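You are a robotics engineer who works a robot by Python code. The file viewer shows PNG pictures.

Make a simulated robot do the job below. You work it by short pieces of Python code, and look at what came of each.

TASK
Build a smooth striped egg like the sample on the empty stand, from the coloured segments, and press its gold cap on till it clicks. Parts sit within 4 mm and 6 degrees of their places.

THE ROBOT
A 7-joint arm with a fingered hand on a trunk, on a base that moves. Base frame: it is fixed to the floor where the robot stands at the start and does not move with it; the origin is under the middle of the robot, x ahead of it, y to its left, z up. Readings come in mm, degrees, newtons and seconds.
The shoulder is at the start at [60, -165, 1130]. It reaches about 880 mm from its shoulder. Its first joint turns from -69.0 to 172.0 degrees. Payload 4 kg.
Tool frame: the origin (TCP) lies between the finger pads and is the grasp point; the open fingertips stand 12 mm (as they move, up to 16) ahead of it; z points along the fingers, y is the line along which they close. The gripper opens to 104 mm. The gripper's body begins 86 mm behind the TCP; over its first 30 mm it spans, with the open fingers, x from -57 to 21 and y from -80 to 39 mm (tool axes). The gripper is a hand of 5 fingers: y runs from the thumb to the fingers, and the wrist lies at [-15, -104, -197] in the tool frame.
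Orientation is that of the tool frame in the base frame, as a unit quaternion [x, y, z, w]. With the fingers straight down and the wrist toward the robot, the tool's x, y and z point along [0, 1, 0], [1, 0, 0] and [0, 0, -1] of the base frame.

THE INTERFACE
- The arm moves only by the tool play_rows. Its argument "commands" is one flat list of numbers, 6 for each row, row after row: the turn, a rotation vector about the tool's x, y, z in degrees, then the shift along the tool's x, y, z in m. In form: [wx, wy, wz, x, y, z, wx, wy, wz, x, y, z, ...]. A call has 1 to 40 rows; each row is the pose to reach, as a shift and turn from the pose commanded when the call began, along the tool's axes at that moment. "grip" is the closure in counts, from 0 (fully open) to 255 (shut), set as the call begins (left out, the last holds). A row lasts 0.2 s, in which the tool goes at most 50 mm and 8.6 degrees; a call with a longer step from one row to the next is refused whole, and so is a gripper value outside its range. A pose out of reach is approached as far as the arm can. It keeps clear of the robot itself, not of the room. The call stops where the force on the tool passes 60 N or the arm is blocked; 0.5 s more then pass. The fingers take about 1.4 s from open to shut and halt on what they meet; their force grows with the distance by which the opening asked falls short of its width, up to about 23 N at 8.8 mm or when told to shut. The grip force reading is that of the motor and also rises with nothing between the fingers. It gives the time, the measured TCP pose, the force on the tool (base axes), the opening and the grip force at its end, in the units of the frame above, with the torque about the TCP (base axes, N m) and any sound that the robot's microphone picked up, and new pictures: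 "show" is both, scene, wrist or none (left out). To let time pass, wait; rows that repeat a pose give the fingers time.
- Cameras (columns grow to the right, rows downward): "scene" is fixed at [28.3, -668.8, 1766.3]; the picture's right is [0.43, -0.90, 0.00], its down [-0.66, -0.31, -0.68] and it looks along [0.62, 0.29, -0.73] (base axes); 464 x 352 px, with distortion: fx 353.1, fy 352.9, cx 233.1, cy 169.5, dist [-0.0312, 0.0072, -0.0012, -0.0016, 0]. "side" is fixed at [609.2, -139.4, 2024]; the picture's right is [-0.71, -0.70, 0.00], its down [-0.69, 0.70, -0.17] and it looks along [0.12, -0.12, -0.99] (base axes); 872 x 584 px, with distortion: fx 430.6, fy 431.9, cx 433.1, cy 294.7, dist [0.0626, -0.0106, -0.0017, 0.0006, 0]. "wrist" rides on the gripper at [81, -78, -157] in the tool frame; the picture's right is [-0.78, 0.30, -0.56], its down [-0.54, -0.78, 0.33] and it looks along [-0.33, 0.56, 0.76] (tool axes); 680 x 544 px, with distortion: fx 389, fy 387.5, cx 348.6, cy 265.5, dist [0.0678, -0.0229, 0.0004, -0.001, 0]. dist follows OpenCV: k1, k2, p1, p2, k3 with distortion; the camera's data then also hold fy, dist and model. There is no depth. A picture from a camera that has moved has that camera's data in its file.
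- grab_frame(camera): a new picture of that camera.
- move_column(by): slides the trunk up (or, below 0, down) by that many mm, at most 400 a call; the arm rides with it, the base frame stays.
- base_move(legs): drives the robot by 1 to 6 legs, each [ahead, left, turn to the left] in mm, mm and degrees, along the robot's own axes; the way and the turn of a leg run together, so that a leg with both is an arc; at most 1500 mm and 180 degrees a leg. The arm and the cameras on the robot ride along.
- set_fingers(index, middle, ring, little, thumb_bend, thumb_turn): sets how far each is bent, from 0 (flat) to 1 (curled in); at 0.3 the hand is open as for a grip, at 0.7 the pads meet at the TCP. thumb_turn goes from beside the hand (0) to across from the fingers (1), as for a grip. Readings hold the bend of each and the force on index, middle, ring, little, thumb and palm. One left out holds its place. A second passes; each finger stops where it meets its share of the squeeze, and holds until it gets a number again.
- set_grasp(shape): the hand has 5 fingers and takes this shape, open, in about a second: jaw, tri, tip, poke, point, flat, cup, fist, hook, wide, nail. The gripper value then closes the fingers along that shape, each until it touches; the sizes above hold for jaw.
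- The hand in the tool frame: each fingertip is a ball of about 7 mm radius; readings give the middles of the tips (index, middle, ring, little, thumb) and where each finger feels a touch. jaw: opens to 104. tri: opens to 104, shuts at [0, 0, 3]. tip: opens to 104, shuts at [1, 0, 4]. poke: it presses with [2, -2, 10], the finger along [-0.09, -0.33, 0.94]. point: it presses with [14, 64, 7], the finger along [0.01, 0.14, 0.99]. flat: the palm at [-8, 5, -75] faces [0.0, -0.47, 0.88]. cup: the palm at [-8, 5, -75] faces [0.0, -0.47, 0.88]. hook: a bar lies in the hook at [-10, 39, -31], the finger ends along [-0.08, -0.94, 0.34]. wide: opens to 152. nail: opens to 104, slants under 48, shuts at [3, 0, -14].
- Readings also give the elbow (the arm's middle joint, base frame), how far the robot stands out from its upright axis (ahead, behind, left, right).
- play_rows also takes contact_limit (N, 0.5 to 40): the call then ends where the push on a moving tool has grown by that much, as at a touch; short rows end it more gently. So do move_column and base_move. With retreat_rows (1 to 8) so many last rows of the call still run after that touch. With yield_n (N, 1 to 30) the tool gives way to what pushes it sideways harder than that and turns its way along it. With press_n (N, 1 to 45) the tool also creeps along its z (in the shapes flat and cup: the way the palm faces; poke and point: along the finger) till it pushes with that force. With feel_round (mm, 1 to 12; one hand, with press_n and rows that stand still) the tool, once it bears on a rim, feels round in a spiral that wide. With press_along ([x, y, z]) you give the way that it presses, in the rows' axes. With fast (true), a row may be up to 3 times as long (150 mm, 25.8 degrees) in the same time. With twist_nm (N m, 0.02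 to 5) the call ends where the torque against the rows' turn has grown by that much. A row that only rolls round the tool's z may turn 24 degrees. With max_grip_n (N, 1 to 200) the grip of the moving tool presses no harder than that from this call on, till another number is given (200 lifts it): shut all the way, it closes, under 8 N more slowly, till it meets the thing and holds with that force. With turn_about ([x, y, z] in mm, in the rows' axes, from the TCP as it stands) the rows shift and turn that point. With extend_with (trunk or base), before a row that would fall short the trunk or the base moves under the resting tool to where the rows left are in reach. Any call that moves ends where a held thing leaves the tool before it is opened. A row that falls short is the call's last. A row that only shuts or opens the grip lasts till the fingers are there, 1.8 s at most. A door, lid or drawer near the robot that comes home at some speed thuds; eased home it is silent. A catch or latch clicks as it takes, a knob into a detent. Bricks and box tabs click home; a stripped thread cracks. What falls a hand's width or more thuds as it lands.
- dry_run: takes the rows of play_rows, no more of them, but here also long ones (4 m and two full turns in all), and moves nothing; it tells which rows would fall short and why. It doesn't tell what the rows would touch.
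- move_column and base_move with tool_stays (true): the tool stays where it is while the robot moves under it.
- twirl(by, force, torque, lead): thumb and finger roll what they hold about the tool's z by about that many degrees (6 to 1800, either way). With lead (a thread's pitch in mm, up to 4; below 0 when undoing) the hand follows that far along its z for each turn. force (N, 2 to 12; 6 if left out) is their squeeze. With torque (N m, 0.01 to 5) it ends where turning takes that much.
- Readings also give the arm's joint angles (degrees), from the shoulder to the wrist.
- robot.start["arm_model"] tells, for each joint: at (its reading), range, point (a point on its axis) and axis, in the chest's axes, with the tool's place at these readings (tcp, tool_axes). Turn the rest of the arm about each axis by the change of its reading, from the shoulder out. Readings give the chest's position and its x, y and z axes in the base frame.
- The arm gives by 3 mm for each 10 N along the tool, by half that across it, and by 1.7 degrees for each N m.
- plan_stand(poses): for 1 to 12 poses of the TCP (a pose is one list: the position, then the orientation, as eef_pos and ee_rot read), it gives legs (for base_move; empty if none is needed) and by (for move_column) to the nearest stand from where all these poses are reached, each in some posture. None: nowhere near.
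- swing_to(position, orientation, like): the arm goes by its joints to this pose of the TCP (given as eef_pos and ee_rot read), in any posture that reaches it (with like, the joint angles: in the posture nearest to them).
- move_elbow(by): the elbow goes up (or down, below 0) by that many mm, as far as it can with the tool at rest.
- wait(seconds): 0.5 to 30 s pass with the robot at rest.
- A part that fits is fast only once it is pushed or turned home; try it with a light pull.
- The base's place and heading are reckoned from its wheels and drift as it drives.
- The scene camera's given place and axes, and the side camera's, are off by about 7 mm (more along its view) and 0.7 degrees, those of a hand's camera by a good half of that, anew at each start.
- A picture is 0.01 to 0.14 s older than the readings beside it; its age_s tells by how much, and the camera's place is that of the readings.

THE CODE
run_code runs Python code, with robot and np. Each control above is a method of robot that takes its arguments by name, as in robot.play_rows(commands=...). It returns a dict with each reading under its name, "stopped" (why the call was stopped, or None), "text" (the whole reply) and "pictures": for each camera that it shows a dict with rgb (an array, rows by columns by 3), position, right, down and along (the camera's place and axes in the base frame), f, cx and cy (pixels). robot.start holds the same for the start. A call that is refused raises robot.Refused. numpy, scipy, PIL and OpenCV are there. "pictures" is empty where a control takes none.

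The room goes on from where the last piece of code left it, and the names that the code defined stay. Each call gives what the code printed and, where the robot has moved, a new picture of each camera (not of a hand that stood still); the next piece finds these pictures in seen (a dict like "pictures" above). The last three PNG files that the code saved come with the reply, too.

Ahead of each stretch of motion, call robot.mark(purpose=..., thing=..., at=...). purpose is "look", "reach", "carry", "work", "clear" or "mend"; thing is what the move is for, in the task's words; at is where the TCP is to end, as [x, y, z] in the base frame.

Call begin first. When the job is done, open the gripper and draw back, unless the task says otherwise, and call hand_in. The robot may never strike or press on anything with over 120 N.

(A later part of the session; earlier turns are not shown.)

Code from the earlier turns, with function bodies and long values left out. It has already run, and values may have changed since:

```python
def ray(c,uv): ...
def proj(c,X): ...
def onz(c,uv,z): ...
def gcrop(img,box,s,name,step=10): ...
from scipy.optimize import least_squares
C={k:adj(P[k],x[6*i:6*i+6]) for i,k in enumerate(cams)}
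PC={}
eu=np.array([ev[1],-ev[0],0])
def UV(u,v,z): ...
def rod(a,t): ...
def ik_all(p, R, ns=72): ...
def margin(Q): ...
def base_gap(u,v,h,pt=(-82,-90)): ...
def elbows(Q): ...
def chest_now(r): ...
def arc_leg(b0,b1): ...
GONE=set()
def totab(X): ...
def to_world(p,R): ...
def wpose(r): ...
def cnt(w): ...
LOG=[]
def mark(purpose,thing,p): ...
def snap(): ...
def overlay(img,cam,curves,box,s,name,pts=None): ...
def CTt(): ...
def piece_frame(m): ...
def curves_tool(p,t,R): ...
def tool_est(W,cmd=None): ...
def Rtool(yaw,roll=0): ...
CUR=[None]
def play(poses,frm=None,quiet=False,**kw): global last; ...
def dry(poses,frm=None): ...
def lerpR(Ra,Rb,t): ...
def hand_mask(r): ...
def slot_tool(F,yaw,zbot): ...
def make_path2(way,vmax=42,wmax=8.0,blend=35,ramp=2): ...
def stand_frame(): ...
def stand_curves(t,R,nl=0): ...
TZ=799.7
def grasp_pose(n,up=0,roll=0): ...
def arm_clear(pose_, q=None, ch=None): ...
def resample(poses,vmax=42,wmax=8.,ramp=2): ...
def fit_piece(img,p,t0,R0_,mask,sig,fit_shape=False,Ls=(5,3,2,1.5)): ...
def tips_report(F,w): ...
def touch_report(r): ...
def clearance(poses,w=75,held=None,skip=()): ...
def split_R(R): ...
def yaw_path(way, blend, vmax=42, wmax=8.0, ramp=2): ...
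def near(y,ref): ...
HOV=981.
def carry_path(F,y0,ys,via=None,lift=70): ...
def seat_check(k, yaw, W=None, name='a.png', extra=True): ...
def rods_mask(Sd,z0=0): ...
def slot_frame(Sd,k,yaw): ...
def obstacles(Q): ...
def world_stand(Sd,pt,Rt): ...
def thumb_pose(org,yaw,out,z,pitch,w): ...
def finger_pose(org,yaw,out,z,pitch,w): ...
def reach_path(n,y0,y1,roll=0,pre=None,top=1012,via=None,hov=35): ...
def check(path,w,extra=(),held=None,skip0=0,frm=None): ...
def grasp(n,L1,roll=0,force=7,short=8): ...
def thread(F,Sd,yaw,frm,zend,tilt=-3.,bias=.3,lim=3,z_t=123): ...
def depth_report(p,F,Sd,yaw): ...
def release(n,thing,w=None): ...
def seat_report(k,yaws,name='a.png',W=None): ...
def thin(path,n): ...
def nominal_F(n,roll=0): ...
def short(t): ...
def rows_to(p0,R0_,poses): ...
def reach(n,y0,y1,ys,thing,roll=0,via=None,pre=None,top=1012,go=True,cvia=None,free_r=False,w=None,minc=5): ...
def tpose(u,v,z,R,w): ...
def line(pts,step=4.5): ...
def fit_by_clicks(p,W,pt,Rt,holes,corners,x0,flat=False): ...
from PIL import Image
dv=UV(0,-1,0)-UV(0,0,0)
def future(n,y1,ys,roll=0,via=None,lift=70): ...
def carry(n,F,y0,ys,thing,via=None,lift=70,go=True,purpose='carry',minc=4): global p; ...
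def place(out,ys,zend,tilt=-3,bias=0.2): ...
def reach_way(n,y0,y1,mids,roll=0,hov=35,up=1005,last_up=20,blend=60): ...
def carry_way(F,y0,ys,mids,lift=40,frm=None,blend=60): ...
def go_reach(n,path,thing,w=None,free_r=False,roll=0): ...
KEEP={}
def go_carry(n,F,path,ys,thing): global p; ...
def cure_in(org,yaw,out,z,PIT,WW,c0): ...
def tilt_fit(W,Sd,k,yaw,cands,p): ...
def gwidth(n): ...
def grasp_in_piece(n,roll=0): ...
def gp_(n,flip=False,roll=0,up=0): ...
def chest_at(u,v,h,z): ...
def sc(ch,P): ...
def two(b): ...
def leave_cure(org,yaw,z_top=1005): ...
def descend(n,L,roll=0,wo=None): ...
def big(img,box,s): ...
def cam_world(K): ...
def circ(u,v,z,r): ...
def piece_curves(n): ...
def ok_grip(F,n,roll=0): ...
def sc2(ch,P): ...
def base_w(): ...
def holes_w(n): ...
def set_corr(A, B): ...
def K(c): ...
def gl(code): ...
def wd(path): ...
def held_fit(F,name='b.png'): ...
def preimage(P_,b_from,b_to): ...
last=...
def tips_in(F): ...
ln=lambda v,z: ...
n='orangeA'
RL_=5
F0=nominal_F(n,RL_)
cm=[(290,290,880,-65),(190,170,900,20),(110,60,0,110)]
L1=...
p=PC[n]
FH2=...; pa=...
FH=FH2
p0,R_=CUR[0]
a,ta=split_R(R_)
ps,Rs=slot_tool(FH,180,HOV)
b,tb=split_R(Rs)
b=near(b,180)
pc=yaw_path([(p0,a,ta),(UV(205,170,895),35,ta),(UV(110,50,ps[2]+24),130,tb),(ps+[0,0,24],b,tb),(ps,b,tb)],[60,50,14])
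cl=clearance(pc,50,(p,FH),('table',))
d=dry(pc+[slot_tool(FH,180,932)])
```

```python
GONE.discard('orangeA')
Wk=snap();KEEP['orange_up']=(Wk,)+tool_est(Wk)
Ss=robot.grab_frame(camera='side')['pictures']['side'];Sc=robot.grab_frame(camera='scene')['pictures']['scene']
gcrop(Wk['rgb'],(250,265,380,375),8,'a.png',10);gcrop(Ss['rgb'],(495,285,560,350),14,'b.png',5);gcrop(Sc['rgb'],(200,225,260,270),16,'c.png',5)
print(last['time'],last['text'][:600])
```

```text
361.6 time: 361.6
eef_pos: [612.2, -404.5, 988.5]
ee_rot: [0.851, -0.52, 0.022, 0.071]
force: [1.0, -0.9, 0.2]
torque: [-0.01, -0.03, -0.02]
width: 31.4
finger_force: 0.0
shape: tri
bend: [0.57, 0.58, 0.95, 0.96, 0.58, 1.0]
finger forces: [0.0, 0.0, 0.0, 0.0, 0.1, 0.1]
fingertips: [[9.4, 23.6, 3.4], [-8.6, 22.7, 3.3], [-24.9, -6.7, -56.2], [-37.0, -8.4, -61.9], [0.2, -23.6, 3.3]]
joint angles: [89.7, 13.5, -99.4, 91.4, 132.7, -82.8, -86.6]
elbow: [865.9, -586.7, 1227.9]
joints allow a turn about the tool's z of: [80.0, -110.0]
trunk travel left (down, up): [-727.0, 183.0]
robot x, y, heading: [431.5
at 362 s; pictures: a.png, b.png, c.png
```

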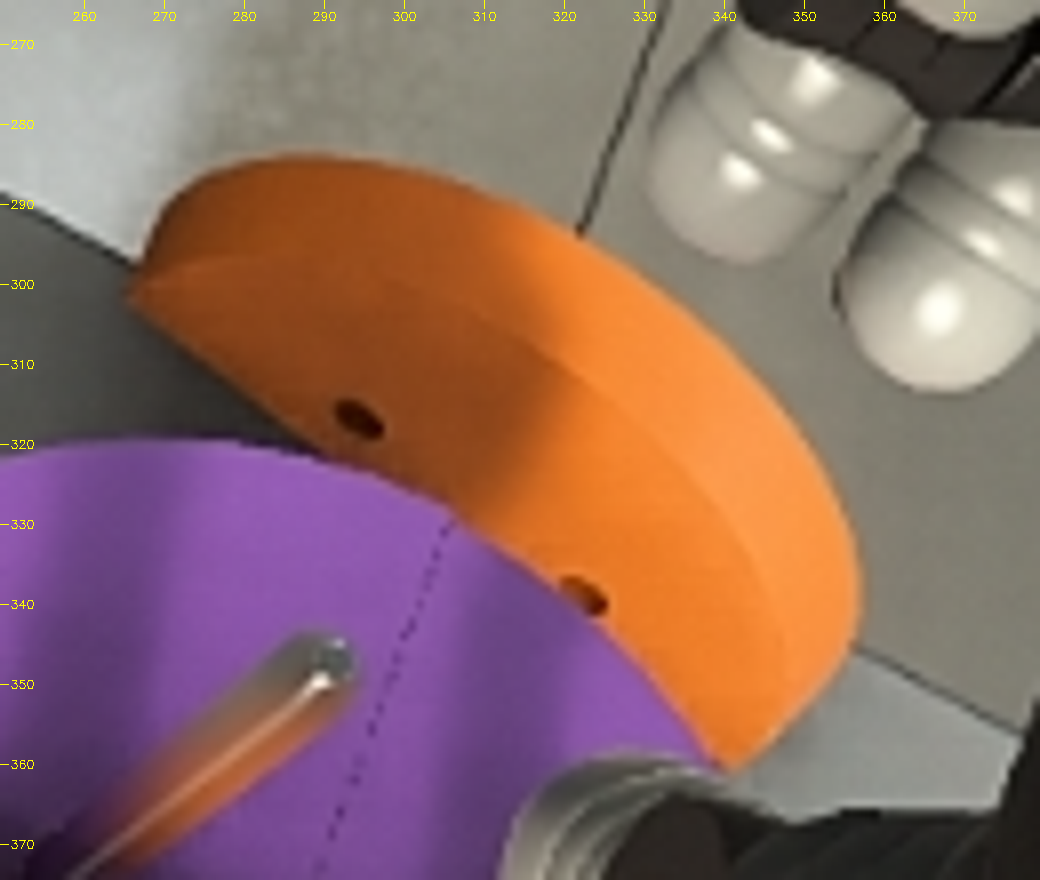

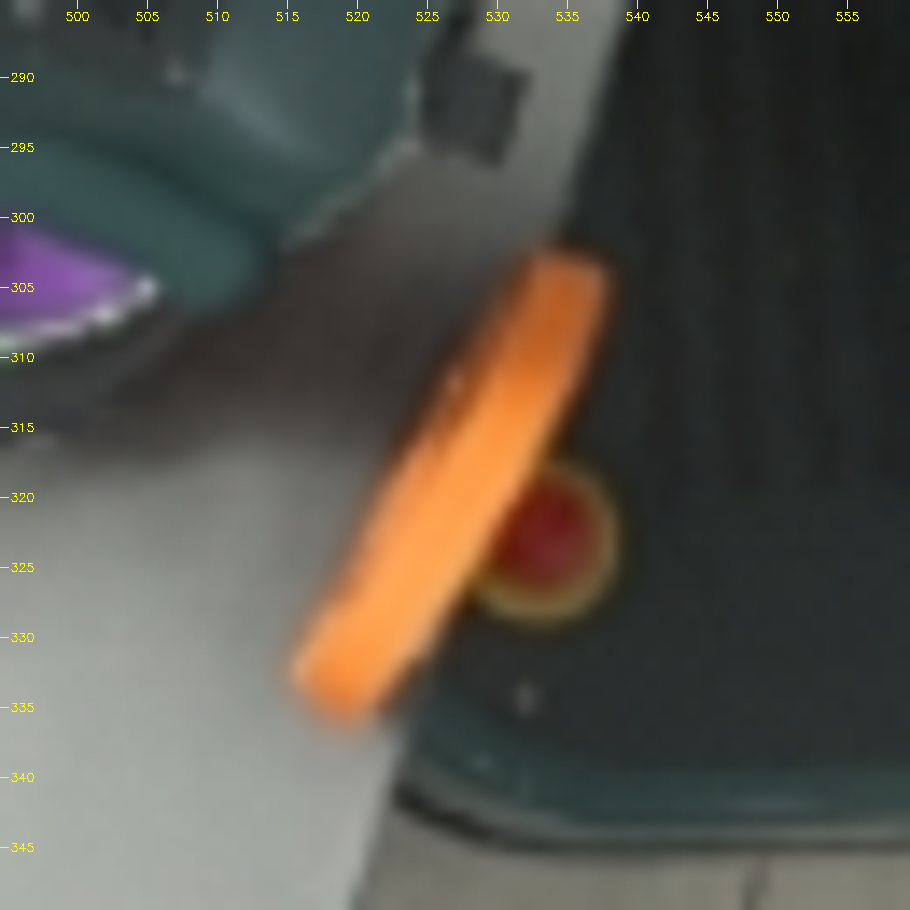

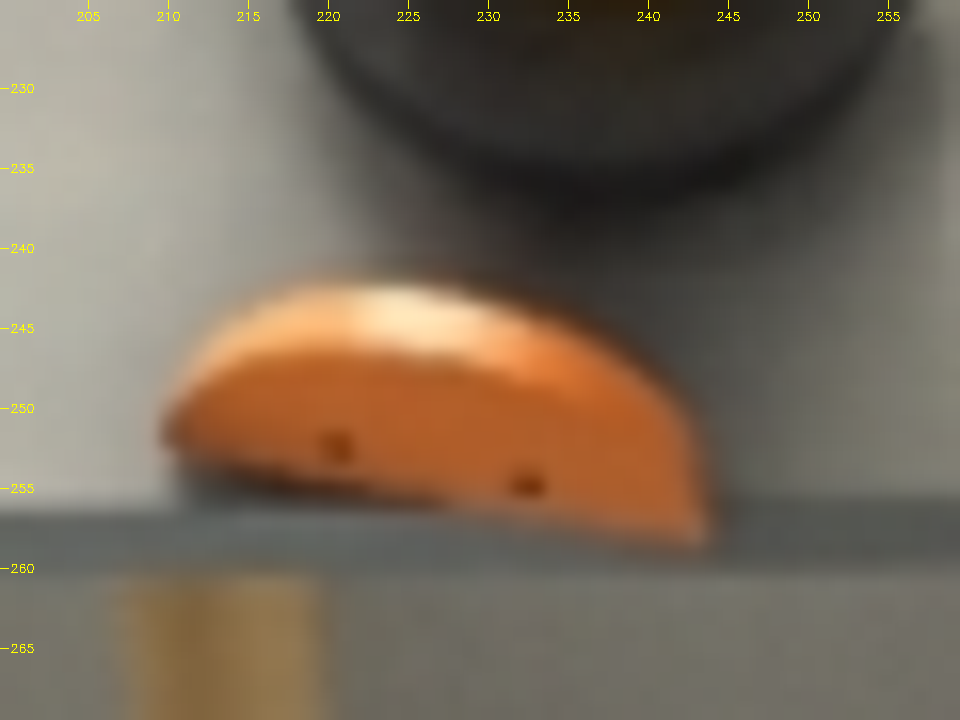

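```python
p=PC['orangeA'];Kq=KEEP['orange_up'];cw=cam_world(Kq)
def up_frame(u,v,ang,sgn):
    # top-face middle of the flat edge at (u,v); piece y up; piece z (top->bottom) along sgn*normal
    nrm_=UV(-np.sin(np.radians(ang)),np.cos(np.radians(ang)),0)-UV(0,0,0);z=sgn*nrm_;y=np.array([0,0,1.]);return UV(u,v,TZ-.2),np.c_[np.cross(y,z),y,z]
SOL={}
for sgn in(1,-1):
    zf=14 if sgn==1 else 0;rf=p['rb'] if sgn==1 else p['rt'];zn=14-zf;rn=p['rb']+p['rt']-rf
    def f(x):
        t,R=up_frame(*x,sgn);sx=np.sign((R[:,0])@eu[:3] if len(eu)==3 else R[:2,0]@eu)
        a=proj(cw,np.array([[sx*18,12,zf],[-sx*18,12,zf],[sx*rf,.2,zf]])@R.T+t)-[(294.3,317),(322.5,339),(265.7,301.5)]
        b=proj(C['scene'],np.array([[-sx*18,12,zn],[sx*18,12,zn],[-sx*rn,.2,zn],[sx*rn,.2,zn]])@R.T+t)-[(220.5,252.3),(232.5,254.7),(209.5,251.7),(243.7,258.7)]
        return np.r_[a.ravel(),b.ravel()*.7]
    Sx=least_squares(f,[-30,-115,-12]);t,R=up_frame(*Sx.x,sgn);print(sgn,Sx.x.round(1),Sx.fun.round(1))
    mk=hand_mask(last).copy();import cv2
    hsv=cv2.cvtColor(Kq[0]['rgb'],cv2.COLOR_RGB2HSV);pur=((hsv[...,0]>125)&(hsv[...,0]<150)&(hsv[...,1]>60)).astype(np.uint8);mk=mk|cv2.dilate(pur,np.ones((5,5),np.uint8))
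    G=fit_piece(Kq[0]['rgb'],p,Kq[2].T@(t-Kq[1]),Kq[2].T@R,mk,(2,.7,2,.3,2,.3),Ls=(3,2,1.5));tw,Rw=Kq[1]+Kq[2]@G['t'],Kq[2]@G['R'];SOL[sgn]=(tw,Rw)
    print(G['n'],G['nin'],round(G['med'],2),totab(np.array([[0,0,0],[0,0,14],[50,0,0],[-50,0,0],[53,0,14],[-53,0,14],[0,22,7.2]])@Rw.T+tw).round(1).tolist())
    overlay(Kq[0]['rgb'],CTt(),curves_tool(p,G['t'],G['R']),(250,265,380,375),6,'a.png' if sgn==1 else 'b.png')
print(totab(np.array([onz(cw,q,TZ)[0] for q in[(250,289),(267,298),(357,346),(378,356),(0,161),(120,218)]])).round(1))
```

```text
1 [ -37.7 -131.3  -12.7] [ 1.3  0.6  0.9  0.9 -2.2 -1.7 -0.   0.1 -0.3 -0.1  0.7  0.6 -1.  -0.2]
72 61 0.1 [[-36.8, -130.1, 806.7], [-33.6, -116.5, 806.3], [-85.1, -118.4, 812.6], [11.5, -141.7, 800.9], [-84.7, -104.1, 812.5], [17.6, -128.8, 800.1], [-32.5, -123.0, 828.3]]
-1 [ -33.5 -117.7  -12.8] [ 0.3 -0.1 -0.1  0.3 -0.2 -0.   0.3  0.1 -0.  -0.   0.2  0.4  0.1  0. ]
87 81 0.12 [[-33.7, -117.6, 799.6], [-36.8, -131.3, 799.7], [15.1, -128.5, 798.6], [-82.5, -106.7, 800.7], [14.9, -142.9, 798.6], [-88.5, -119.7, 800.8], [-34.8, -124.6, 821.7]]
[[  34.2 -133.2  799.7]
 [  15.2 -133.   799.7]
 [ -95.  -132.2  799.7]
 [-122.6 -133.5  799.7]
 [ 259.3 -132.8  799.7]
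 [ 165.  -136.9  799.7]]
at 362 s; pictures: a.png, b.png
```

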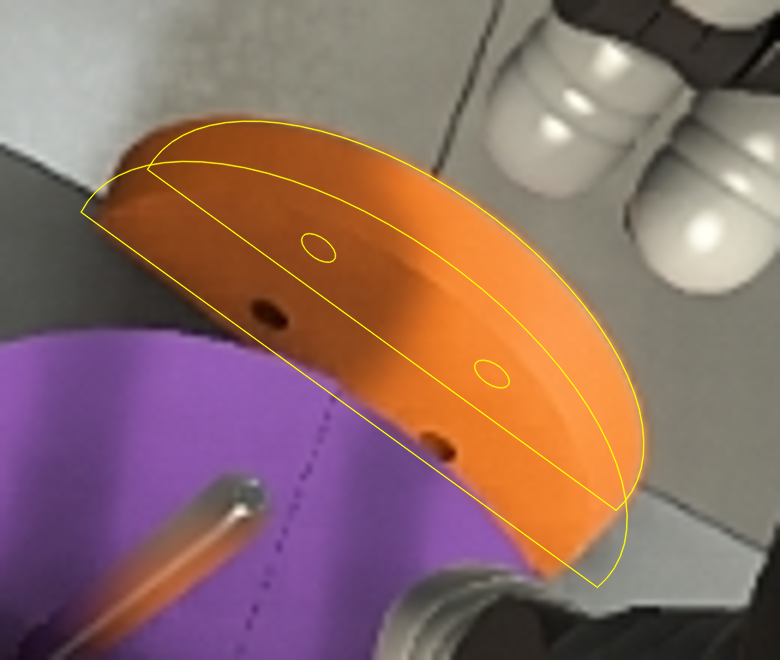

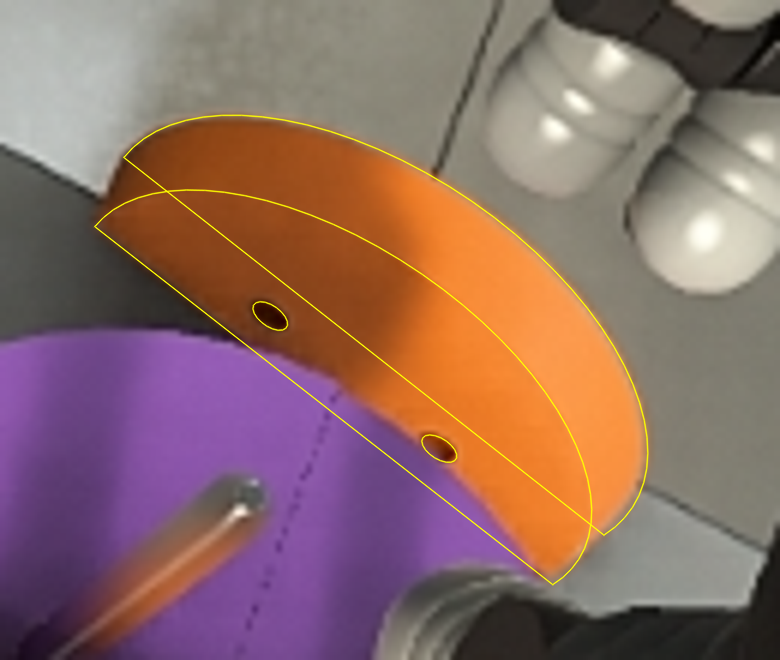

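```python
tw,Rw=up_frame(-33.6,-117.6,-12.8,-1);UPW=(tw,Rw)
def face_tool(beta,thumb_top=True,rp=39,pitch=0,ctr=(0,0)):
    # tool pose in the segment's axes; the hand comes from the direction beta (0: over the apex, + toward the segment's +x)
    b=np.radians(beta);d=np.array([np.sin(b),np.cos(b),0]);z=-d;y=np.array([0,0,1.])*(1 if thumb_top else -1)
    R=np.c_[np.cross(y,z),y,z]@rod(np.array([1.,0,0]),np.radians(pitch));return np.array([ctr[0],rp+ctr[1],7.])-R@[0,0,3.3],R
def F_of(tR): return dict(t=-tR[1].T@tR[0],R=tR[1].T)
ch=to_world(*chest_now(last))
def allq(P_,ch=ch):
    Q=ik_all(ch[1].T@(P_[0]-ch[0]),ch[1].T@P_[1],72)
    if not len(Q): return None
    m=np.minimum(margin(Q),Q[:,3]-12);E=elbows(Q);Ew=E@ch[1].T+ch[0];m[(Ew[:,2]<930)|(np.hypot(E[:,0],E[:,1])<230)]=-50;o=[]
    for sel in((Q[:,5]<0),(Q[:,5]>0)):
        mm=np.where(sel,m,-99);i=mm.argmax();o.append((int(mm[i]),Q[i].round().astype(int).tolist()) if mm[i]>0 else None)
    return o
for tt in(True,False):
  for beta in(-60,-40,-20,0,20,40):
    t,R=face_tool(beta,tt);Pg=(tw+Rw@t,Rw@R);F0=F_of((t,R))
    print(tt,beta,clearance([Pg],31,skip=('table',)),'pick',allq(Pg),'\n     slot',allq(slot_tool(F0,180,990)),allq(slot_tool(F0,180,940)))
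```

```text
True -60 {} pick [None, None] 
     slot [None, None] [None, None]
True -40 {} pick [(13, [59, -10, -94, 62, 110, -99, -59]), (13, [59, -10, -94, 62, -70, 99, 121])] 
     slot [None, None] [None, None]
True -20 {'rods': (25, 'row', 0, 'sph', 19), 'egg': (19, 'row', 0, 'sph', 18)} pick [(24, [58, 2, -89, 84, 99, -87, -60]), (24, [58, 2, -89, 84, -81, 87, 120])] 
     slot [None, None] [None, None]
True 0 {'rods': (3, 'row', 0, 'sph', 18), 'egg': (17, 'row', 0, 'sph', 16)} pick [(35, [60, 12, -91, 101, 92, -70, -64]), (35, [60, 12, -91, 101, -88, 70, 116])] 
     slot [(0, [96, -23, -117, 119, 66, -113, -17]), (0, [96, -23, -117, 119, -114, 113, 163])] [(0, [87, -23, -123, 114, 57, -114, -17]), (0, [87, -23, -123, 114, -123, 114, 163])]
True 20 {'rods': (4, 'row', 0, 'sph', 19), 'egg': (16, 'row', 0, 'sph', 18)} pick [(30, [75, 18, -112, 113, 90, -35, -68]), (30, [75, 18, -112, 113, -90, 35, 112])] 
     slot [(4, [97, -18, -121, 132, 49, -109, -25]), (4, [97, -18, -121, 132, -131, 109, 155])] [(3, [87, -17, -128, 127, 40, -111, -27]), (3, [87, -17, -128, 127, -140, 111, 153])]
True 40 {'egg': (16, 'row', 0, 'sph', 18)} pick [(24, [76, 24, -122, 120, 58, -14, -55]), (24, [76, 24, -122, 120, -122, 14, 125])] 
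     slot [(1, [110, -19, -131, 142, 34, -95, -24]), (1, [110, -19, -131, 142, -146, 95, 156])] [(7, [95, -15, -137, 137, 23, -100, -31]), (7, [95, -15, -137, 137, -157, 100, 149])]
False -60 {'stand': (23, 'row', 0, 'sph', 3)} pick [None, None] 
     slot [None, None] [None, None]
False -40 {'egg': (21, 'row', 0, 'sph', 6)} pick [None, None] 
     slot [None, None] [None, None]
False -20 {'egg': (19, 'row', 0, 'sph', 6)} pick [(0, [72, -21, -115, 93, 70, -115, 146]), (0, [72, -21, -115, 93, -110, 115, -34])] 
     slot [None, None] [None, None]
False 0 {'egg': (19, 'row', 0, 'sph', 6)} pick [(5, [74, -17, -118, 108, 58, -109, 164]), (5, [74, -17, -118, 108, -122, 109, -16])] 
     slot [None, None] [None, None]
False 20 {'stand': (25, 'row', 0, 'sph', 4), 'egg': (18, 'row', 0, 'sph', 5)} pick [(0, [85, -22, -130, 118, 50, -99, -168]), (6, [74, -15, -125, 118, -140, 108, 2])] 
     slot [(11, [27, 16, -105, 108, -105, -103, 85]), (11, [27, 16, -105, 108, 75, 103, -95])] [(6, [27, 14, -108, 98, -104, -108, 92]), (6, [27, 14, -108, 98, 76, 108, -88])]
False 40 {'stand': (22, 'row', 0, 'sph', 4), 'egg': (19, 'row', 0, 'sph', 5)} pick [(7, [29, 11, -104, 122, -29, -108, 143]), (7, [29, 11, -104, 122, 151, 108, -37])] 
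     slot [(29, [24, 29, -99, 114, -109, -83, 104]), (29, [24, 29, -99, 114, 71, 83, -76])] [(33, [16, 27, -93, 105, -116, -81, 113]), (33, [16, 27, -93, 105, 64, 81, -67])]
at 362 s; pictures: none, as the robot has not moved
```

```python
def scq(ch,P_,zmin=930):
    Q=ik_all(ch[1].T@(P_[0]-ch[0]),ch[1].T@P_[1],36)
    if len(Q): Q=Q[(Q[:,5]<0)&(Q[:,2]<0)]
    if not len(Q): return -99
    m=np.minimum(margin(Q),Q[:,3]-12);E=elbows(Q);Ew=E@ch[1].T+ch[0];m[(Ew[:,2]<zmin)|(np.hypot(E[:,0],E[:,1])<230)]=-50
    return int(m.max())
def pose_at(n,u,v,yaw,up=0,roll=0):
    Rp=piece_frame(Rtool(yaw)[:,1]);t,R=grasp_in_piece(n,roll);return UV(u,v,TZ+14+up)+Rp@t,Rp@R
PC['tealA']['gp']=PC['tealB']['gp']=(14.3,4.2);Ft=nominal_F('tealA')
T2={'tA':gp_('tealA'),'tB':gp_('tealB'),'eA':pose_at('tealA',160,-135,0),'eA2':pose_at('tealA',160,-135,0,60),'eB':pose_at('tealB',-150,-135,0)}
for y in(90,270): T2['s%d'%y]=slot_tool(Ft,y,1005);T2['l%d'%y]=slot_tool(Ft,y,950)
for beta in(-20,0,20,35):
    t,R=face_tool(beta,True);F0=F_of((t,R));T2['p%d'%beta]=(tw+Rw@t,Rw@R);T2['h%d'%beta]=slot_tool(F0,180,1000);T2['o%d'%beta]=slot_tool(F0,180,938)
RES={}
for h in(0,10,20,30):
  for u in range(100,320,40):
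    for v in range(-560,-340,40):
      if base_gap(u,v,h)<30: continue
      c_=chest_at(u,v,h,1229);RES[(u,v,h)]={k:scq(c_,P_) for k,P_ in T2.items()}
base_=['tA','tB','eA','eA2','eB','s90','l90','s270','l270']
for beta in(-20,0,20,35):
    nd=base_+['p%d'%beta,'h%d'%beta,'o%d'%beta];print(beta)
    for k in sorted(RES,key=lambda k:-min(RES[k][j] for j in nd))[:3]: print('  ',k,[RES[k][j] for j in nd])
im=Image.new('RGB',(1500,700))
for i,Wq in enumerate([KEEP['orange_up'][0],KEEP['purpleA_low'][0],KEEP['pinkA_hov'][0]]):
    gcrop(Wq['rgb'],(320,190,420,330),5,'a.png',10);im.paste(Image.open('a.png'),(500*i,0))
im.save('a.png')
```

```text
-20
   (140, -520, 10) [20, 43, 15, 7, 15, 49, 51, 7, 8, 17, 12, 12]
   (180, -560, 20) [14, 46, 19, 11, 19, 55, 57, 6, 6, 19, 18, 17]
   (180, -520, 20) [35, 51, 14, 6, 17, 46, 48, 8, 8, 23, 16, 15]
0
   (140, -520, 10) [20, 43, 15, 7, 15, 49, 51, 7, 8, 32, 21, 20]
   (180, -560, 20) [14, 46, 19, 11, 19, 55, 57, 6, 6, 36, 21, 21]
   (180, -520, 20) [35, 51, 14, 6, 17, 46, 48, 8, 8, 38, 20, 20]
20
   (140, -520, 10) [20, 43, 15, 7, 15, 49, 51, 7, 8, 44, 16, 22]
   (180, -560, 20) [14, 46, 19, 11, 19, 55, 57, 6, 6, 47, 21, 27]
   (180, -520, 20) [35, 51, 14, 6, 17, 46, 48, 8, 8, 50, 17, 22]
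35
   (140, -520, 10) [20, 43, 15, 7, 15, 49, 51, 7, 8, 50, 13, 18]
   (180, -560, 20) [14, 46, 19, 11, 19, 55, 57, 6, 6, 48, 18, 23]
   (180, -520, 20) [35, 51, 14, 6, 17, 46, 48, 8, 8, 49, 12, 18]
at 362 s; pictures: a.png
```

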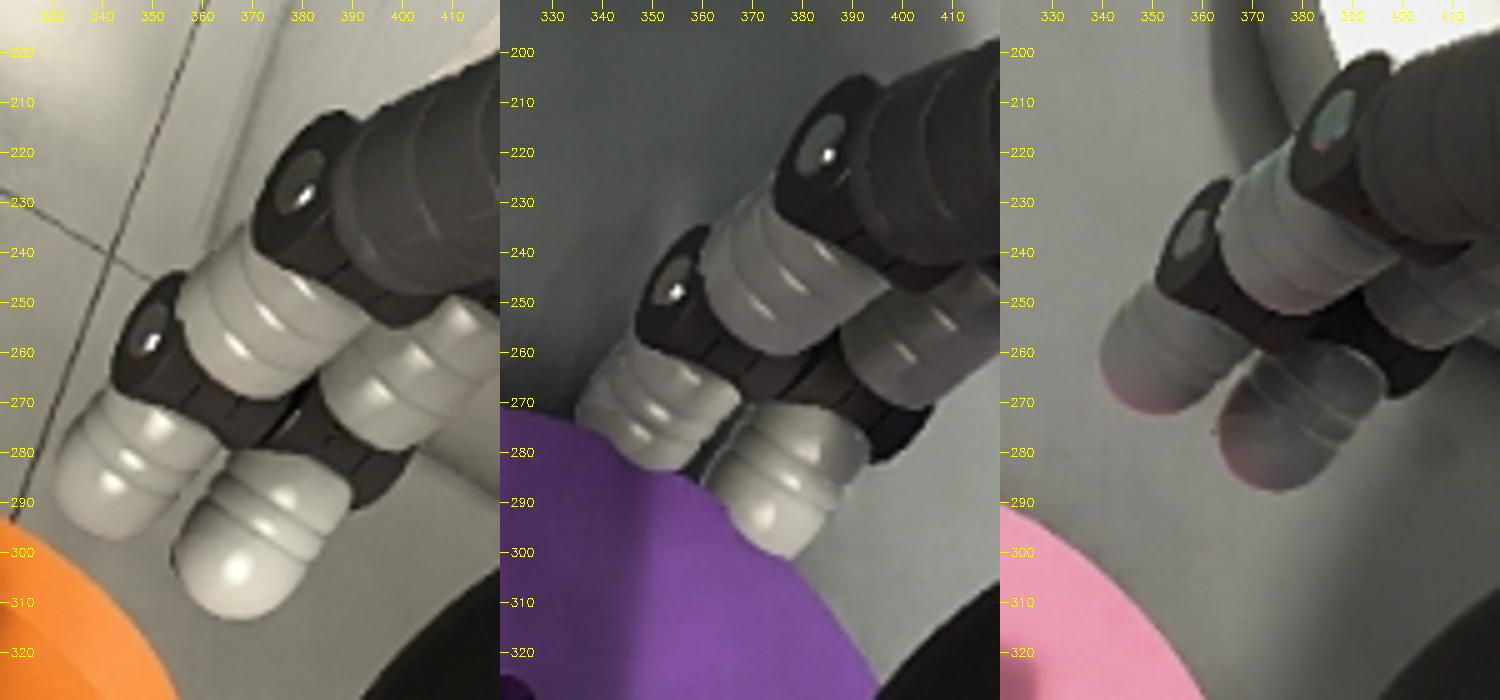

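```python
c=CTt()
def onx(q,x):
    d=ray(c,q)[0];return (c['position']+d*(x-c['position'][0])/d[0]).round(1)
for w_,tip,dip,pip in[(31.4,(342.5,286),(349.5,256.5),(379.5,226)),(46.9,None,(354.5,246),(384,218.5)),(66.6,(351,261),(357.5,235.5),(386,213.5))]:
    print(w_,'tip',onx(tip,8.8) if tip else None,'proj',proj(c,[8.8,w_/2+7,3.6]).round(1),'DIP',[onx(dip,x) for x in(16.5,17.5,18.5)],'PIP',[onx(pip,x) for x in(17.5,18.5,19.5)])
im=Image.new('RGB',(1500,600))
for i,Wq in enumerate([KEEP['orange_up'][0],KEEP['purpleA_low'][0],KEEP['pinkA_hov'][0]]):
    gcrop(Wq['rgb'],(290,340,415,460),4,'a.png',10);im.paste(Image.open('a.png'),(500*i,0))
im.save('a.png')
print([ (k,v['fingertips'],v['width']) for k,v in enumerate(LOG) if 8<v['width']<16][:3])
```

```text
31.4 tip [ 8.8 21.5  3.6] proj [[343.2 284.2]] DIP [array([16.5, 31. , -8.7]), array([ 17.5,  29.3, -11. ]), array([ 18.5,  27.6, -13.3])] PIP [array([ 17.5,  39.2, -31.5]), array([ 18.5,  37.3, -33.4]), array([ 19.5,  35.4, -35.4])]
46.9 tip None proj [[347.5 272.7]] DIP [array([16.5, 37.6, -9.9]), array([ 17.5,  35.8, -12.2]), array([ 18.5,  34. , -14.5])] PIP [array([ 17.5,  43.1, -33.4]), array([ 18.5,  41.2, -35.3]), array([ 19.5,  39.2, -37.2])]
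66.6 tip [ 8.8 39.1  4.7] proj [[352.7 258.8]] DIP [array([16.5, 45.6, -8.7]), array([ 17.5,  43.7, -11. ]), array([ 18.5,  41.8, -13.3])] PIP [array([ 17.5,  46.3, -33.7]), array([ 18.5,  44.3, -35.6]), array([ 19.5,  42.3, -37.5])]
[(3, [[7.8, 12.5, 3.9], [-9.3, 11.4, 4.1], [-25.3, -5.6, -64.0], [-37.1, -5.7, -69.4], [-0.3, -12.9, 2.4]], 10.7), (4, [[7.8, 12.5, 3.9], [-9.3, 11.4, 4.1], [-25.3, -5.6, -64.0], [-37.1, -5.7, -69.4], [-0.3, -12.9, 2.4]], 10.7), (5, [[7.8, 12.5, 3.9], [-9.3, 11.4, 4.1], [-25.3, -5.6, -64.0], [-37.1, -5.7, -69.4], [0.5, -13.1, 3.6]], 10.7)]
at 362 s; pictures: a.png
```

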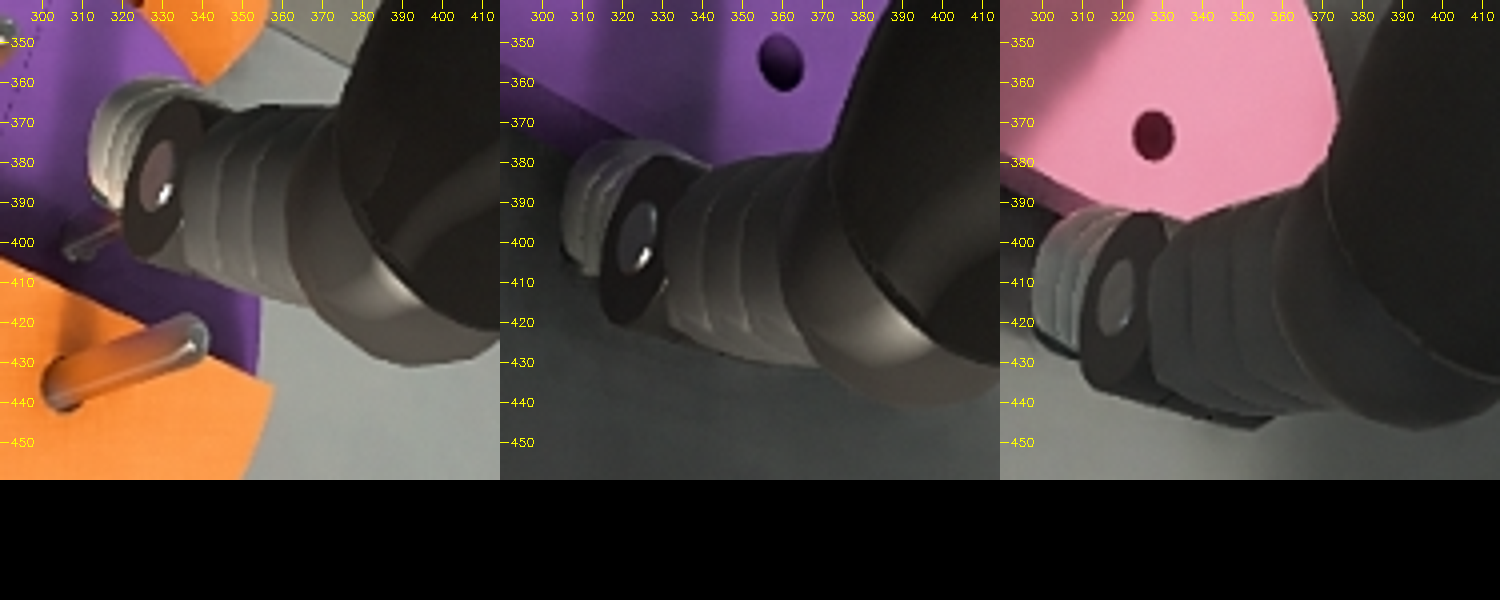

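```python
print(totab(np.array([onz(C['side'],q,0)[0] for q in[(660,472),(645,560),(760,495),(838,222),(872,240)]])).round())
bn=base_w();B3=np.array([180,-520,20.]);leg=arc_leg(bn,B3);print(bn,leg)
p0,R_=wpose(last);print([totab(p0+R_@np.array(t)).round(1) for t in last['fingertips']])
BETA=25;t,R=face_tool(BETA,True,rp=0,pitch=-3,ctr=(40*np.sin(np.radians(BETA)),40*np.cos(np.radians(BETA))));FT=(t,R)
mark('mend','orange segment',tw+Rw@t)
r=robot.base_move(legs=[leg]);last=r;LOG.append(r);CUR[0]=None;print(r['time'],r['stopped'],base_w(),totab(wpose(last)[0]))
Wk=snap();Kq=(Wk,)+tool_est(Wk);cw=cam_world(Kq)
overlay(Wk['rgb'],cw,curves_tool(p,tw,Rw)+stand_curves(*stand_frame(),7),(0,200,450,544),2,'a.png')
```

```text
[[ -359.  -993.     0.]
 [ -717. -1005.     0.]
 [ -312. -1404.     0.]
 [  991. -1508.     0.]
 [  949. -1664.     0.]]
[ 200.02709073 -329.22641761   19.96717478] [-172.4429359978049, 84.01832498424682, 0.03282521903560465]
[array([  8.4, -51.5, 988.5]), array([ -9.5, -50.7, 986.5]), array([ -32.3,  -15.8, 1040.7]), array([ -44.9,  -13.7, 1044.8]), array([ -0.6,  -4.6, 982.9])]
364.4 None [ 179.82051724 -522.87822986   20.12131357] [ -24.76915749 -221.29821561  989.5       ]
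at 364 s; pictures: scene, wrist, side, a.png
```

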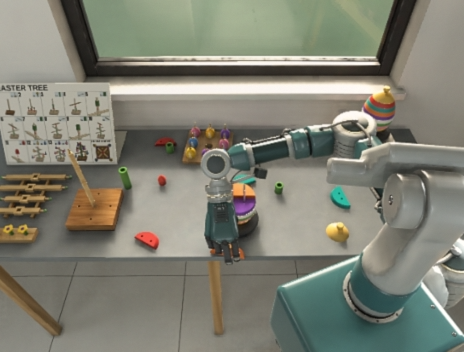

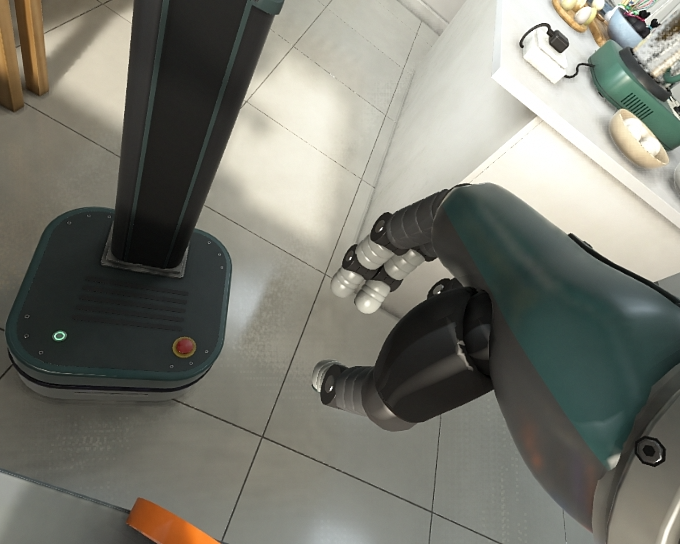

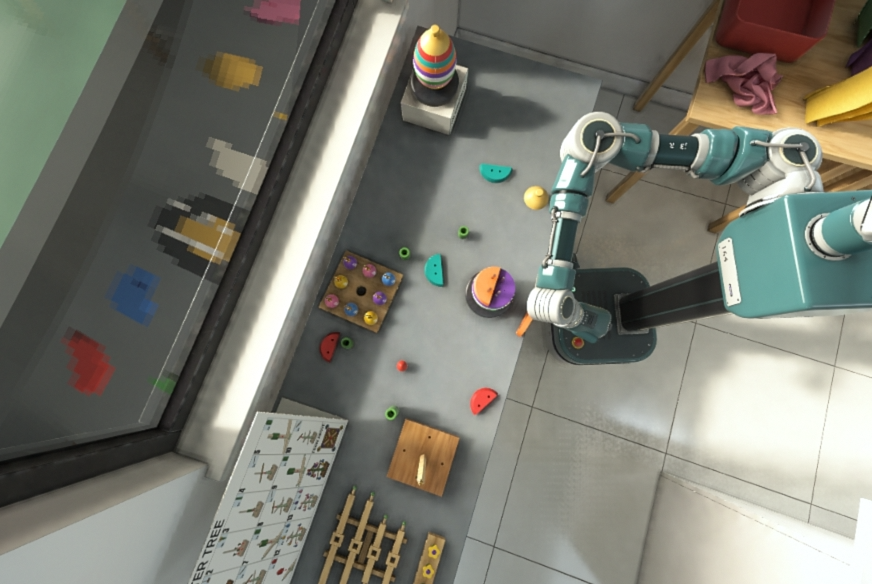

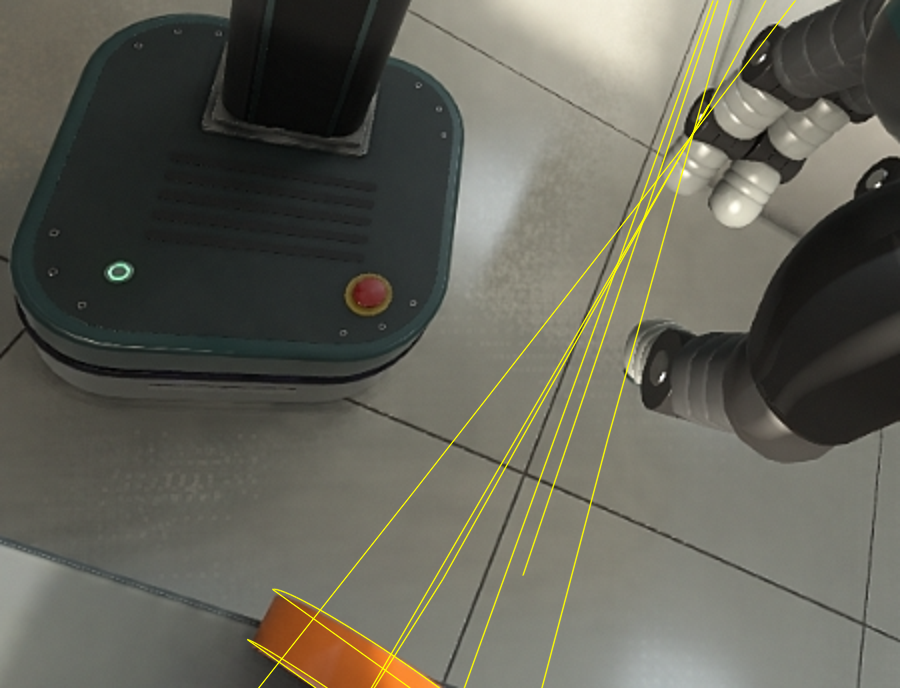

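```python
Pg=(tw+Rw@FT[0],Rw@FT[1]);Ph=(Pg[0]-Pg[1][:,2]*45,Pg[1])
p0,R_=wpose(last)
pa=make_path2([(p0,R_),(Pg[0]-Pg[1][:,2]*95-dv*-8,Pg[1]),Ph],vmax=32,blend=30)
F0=F_of(FT);cl=clearance(pa+[Pg],31,skip=('table',));d=dry(pa+[Pg]);print(len(pa),cl,d[:60],arm_clear(Pg))
def fit_up(name='a.png',sig=(2,.8,2.5,.6,2,.6),Ls=(7,5,3,2,1.5)):
    W=snap();pt,Rt=tool_est(W,CUR[0]);G=fit_piece(W['rgb'],p,Rt.T@(tw-pt),Rt.T@Rw,hand_mask(last),sig,Ls=Ls)
    print(G['n'],G['nin'],round(G['med'],2),G['x'][:6].round(1),G['sd'][:6].round(2),'tips',tips_in(G).round(1).tolist())
    overlay(W['rgb'],CTt(),curves_tool(p,G['t'],G['R']),(200,220,440,460),3,name);return G,pt,Rt
if 'every' in d and min([v[0] for v in cl.values()]+[99])>=4:
    r=play(pa);G,pt,Rt=fit_up()
```

```text
8 {'rods': (11, 'row', 8, 'sph', 19), 'egg': (11, 'row', 8, 'sph', 18)} every row is in reach [(925, 21, 'rods'), (946, 21, 'rods'), (988, 21, 'rods'), (1046, 21, 'rods'), (1113, 21, 'rods'), (1180, 21, 'rods'), (1241, 21, 'rods')]
t 366.4 stop None tcp [   3.  -130.1  879. ] yaw 168.6 err [ 0.7 -1.  -0.5] F [-0.6, -0.6, 0.6] w 31.4 ff [0.0, 0.0, 0.0, 0.0, 0.1, 0.0] q [  73   36  -96   96  121  -57 -114] {}
99 96 0.08 [-2.2 -0.   0.5 -0.2  0.3 -1. ] [0.43 0.4  1.27 0.16 0.38 0.13] tips [[46.4, 72.6, 29.1], [31.6, 81.2, 27.9], [39.3, 74.9, -18.2]]
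at 366 s; pictures: scene, wrist, side, a.png
```

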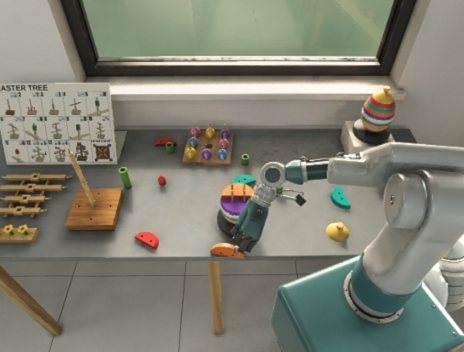

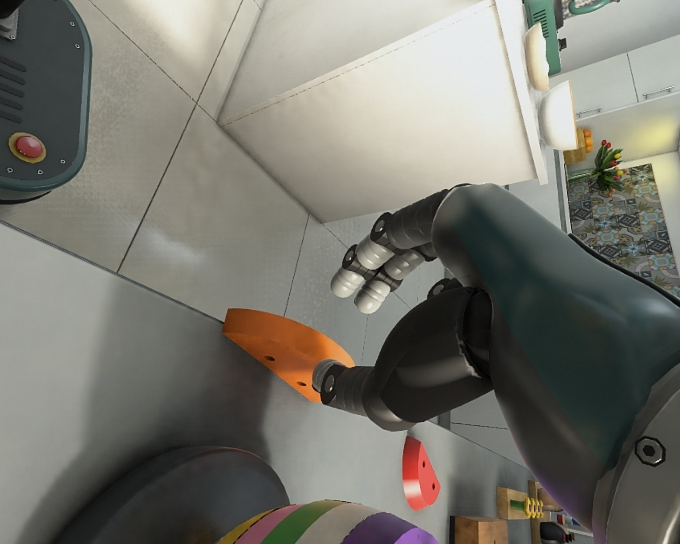

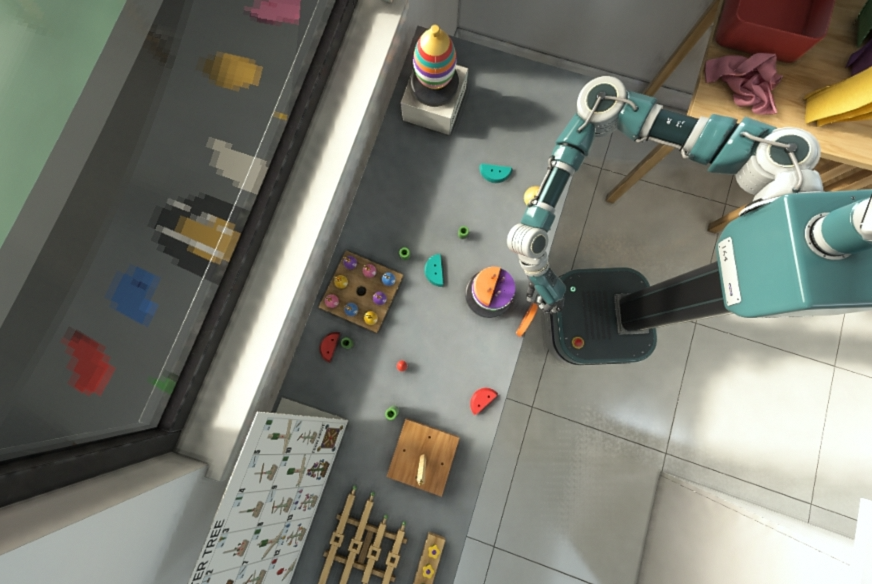

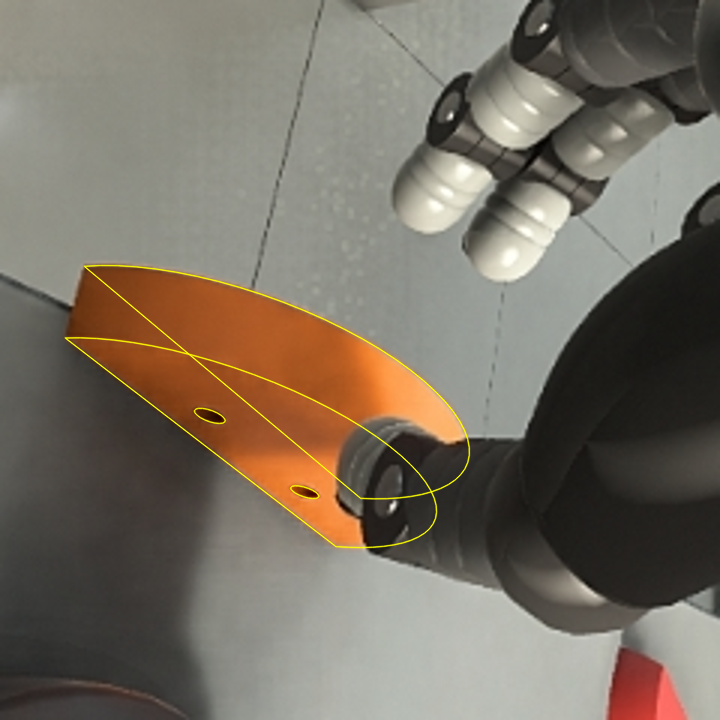

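```python
tw,Rw=pt+Rt@G['t'],Rt@G['R'];Pg=(tw+Rw@FT[0],Rw@FT[1])
pa=make_path2([(pt,Rt),(Pg[0]-Pg[1][:,2]*30,Pg[1]),Pg],vmax=9,blend=6);print(len(pa))
r=play(pa,frm=(pt,Rt));G,pt,Rt=fit_up(Ls=(4,3,2,1.5))
```

```text
8
t 368.3 stop None tcp [ -19.  -127.9  839. ] yaw 169.1 err [-0.1 -0.4 -0.2] F [-0.7, 0.3, -0.1] w 31.4 ff [0.1, 0.0, 0.1, 0.1, 0.0, 0.0] q [  69   31  -96   89  119  -56 -117] {}
63 62 0.07 [ 0.4  0.3  0.7 -0.2  0.3 -0.2] [0.4  0.4  1.   0.19 0.63 0.26] tips [[24.5, 33.1, 30.3], [9.7, 41.7, 29.3], [17.0, 35.8, -16.9]]
at 368 s; pictures: scene, wrist, side, a.png
```

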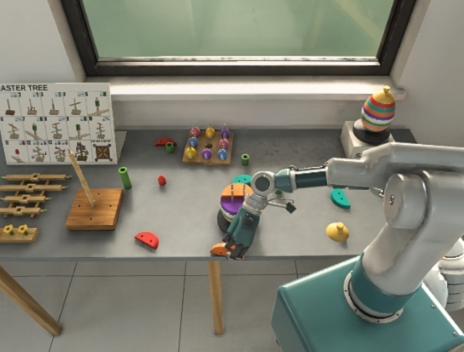

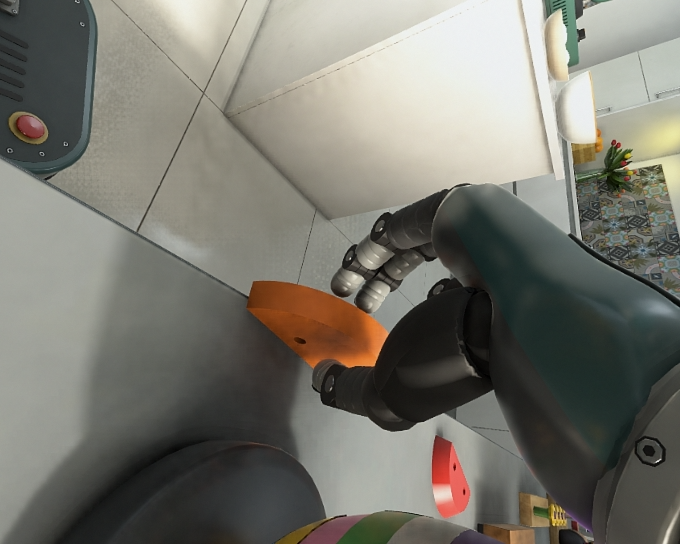

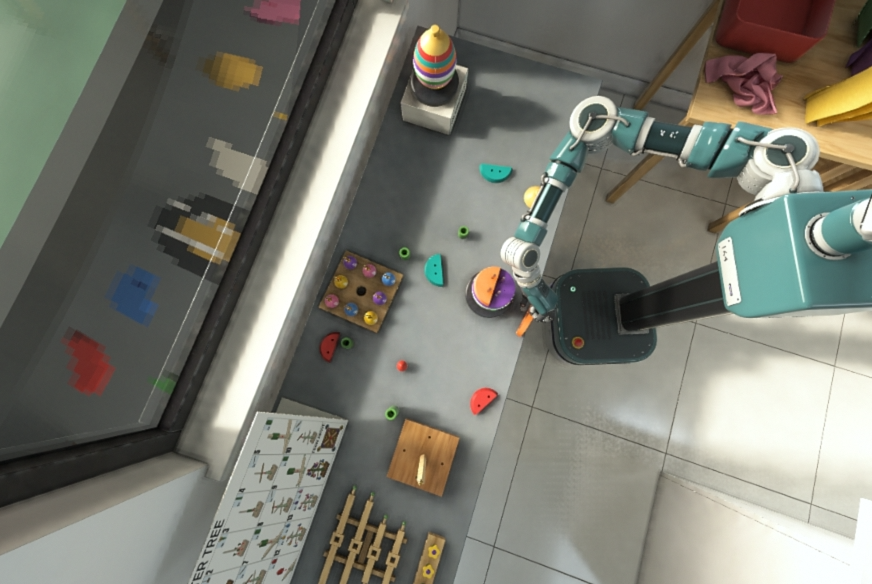

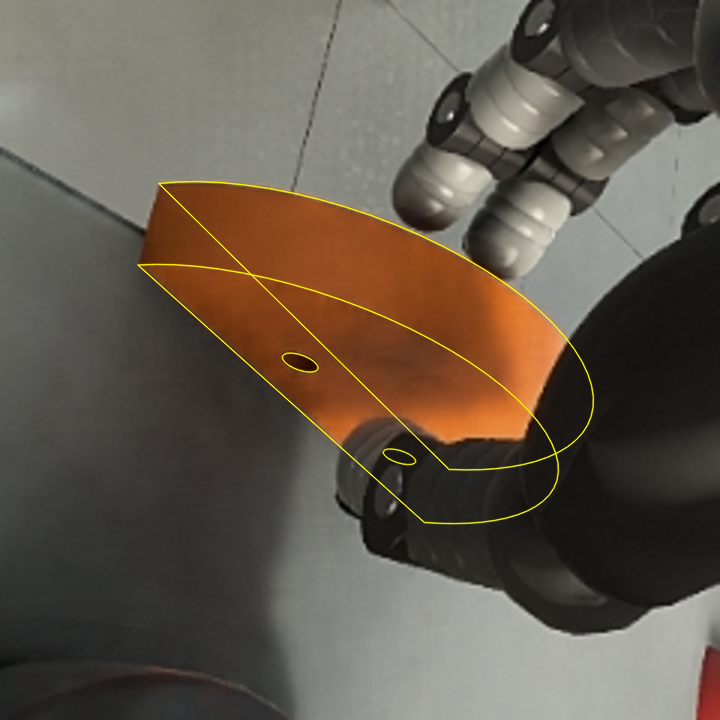

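```python
r=play([CUR[0]]*7,grip=cnt(2),max_grip_n=7);touch_report(r)
FH=held_fit(G,'a.png')
def hand_spheres(w=75):
    h=w/2+7;k=min(h+14,50) if w>40 else 42
    S_=[(9,h,4,8),(-10,h,4,8),(0,-h,4,9),(9,h+8,-10,9),(-10,h+10,-10,9),(9,max(k,h+5),-33,10),(-10,max(k,h+10),-32,10),(0,-h-6,-18,10),(0,-30,-42,14),(0,-20,-65,20),(-26,5,-42,12),(-40,0,-50,12),(-28,25,-50,12),(-45,15,-60,12),(0,15,-90,24),(-35,10,-95,24),(-3,-35,-115,28),(-32,-30,-120,27),(-15,-70,-150,40),(-15,-104,-197,55),(83,-80,-173,23),(84,-93,-188,10),(55,-80,-170,8)]
    return np.array(S_,float)
p0,R_=CUR[0];ps,Rs=slot_tool(FH,180,HOV+4);Rm=lerpR(R_,Rs,.75)
pc=make_path2([(p0,R_),(p0+[0,0,25],R_),(UV(5,-115,975),Rm),(ps+[0,0,22],Rs),(ps,Rs)],vmax=36,blend=[15,45,12])
print(len(pc),clearance(pc,12,(p,FH),('table',)),dry(pc+[slot_tool(FH,180,940)])[:200],totab(ps))
```

```text
t 370.6 stop None tcp [ -19.1 -128.   838.9] yaw 169.1 err [-0.2 -0.4 -0.3] F [-0.6, -0.5, 0.6] w 10.3 ff [3.8, 2.9, 0.0, 0.0, 6.8, 0.0] q [  69   31  -96   89  119  -56 -117] {'mean force': [-0.07, 0.0, 0.01], 'touch': [[9.6, 5.2, 3.8], [-8.8, 6.2, 3.9], None, None, [-0.3, -8.3, 2.6]]}
 touch 0 [9.6, 5.2, 3.8] dist 4.8 down -4.0; touch 1 [-8.8, 6.2, 3.9] dist 4.6 down -0.0; touch 4 [-0.3, -8.3, 2.6] dist 5.5 down -9.0;
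held [-0.5 -9.2 44.4] moved [-0.8 -0.6  0.7] turned [ 0.   2.5 -0.1] 78 73 tips [[24.9, 32.7, 18.3], [9.0, 40.8, 18.3], [18.5, 36.8, -5.8]]
15 {'rods': (12, 'row', 14, 'sph', 34), 'egg': (20, 'row', 0, 'sph', 18)} every row is in reach [ 17.78723505 -42.99324427 991.13395374]
at 371 s; pictures: scene, wrist, side, a.png
```

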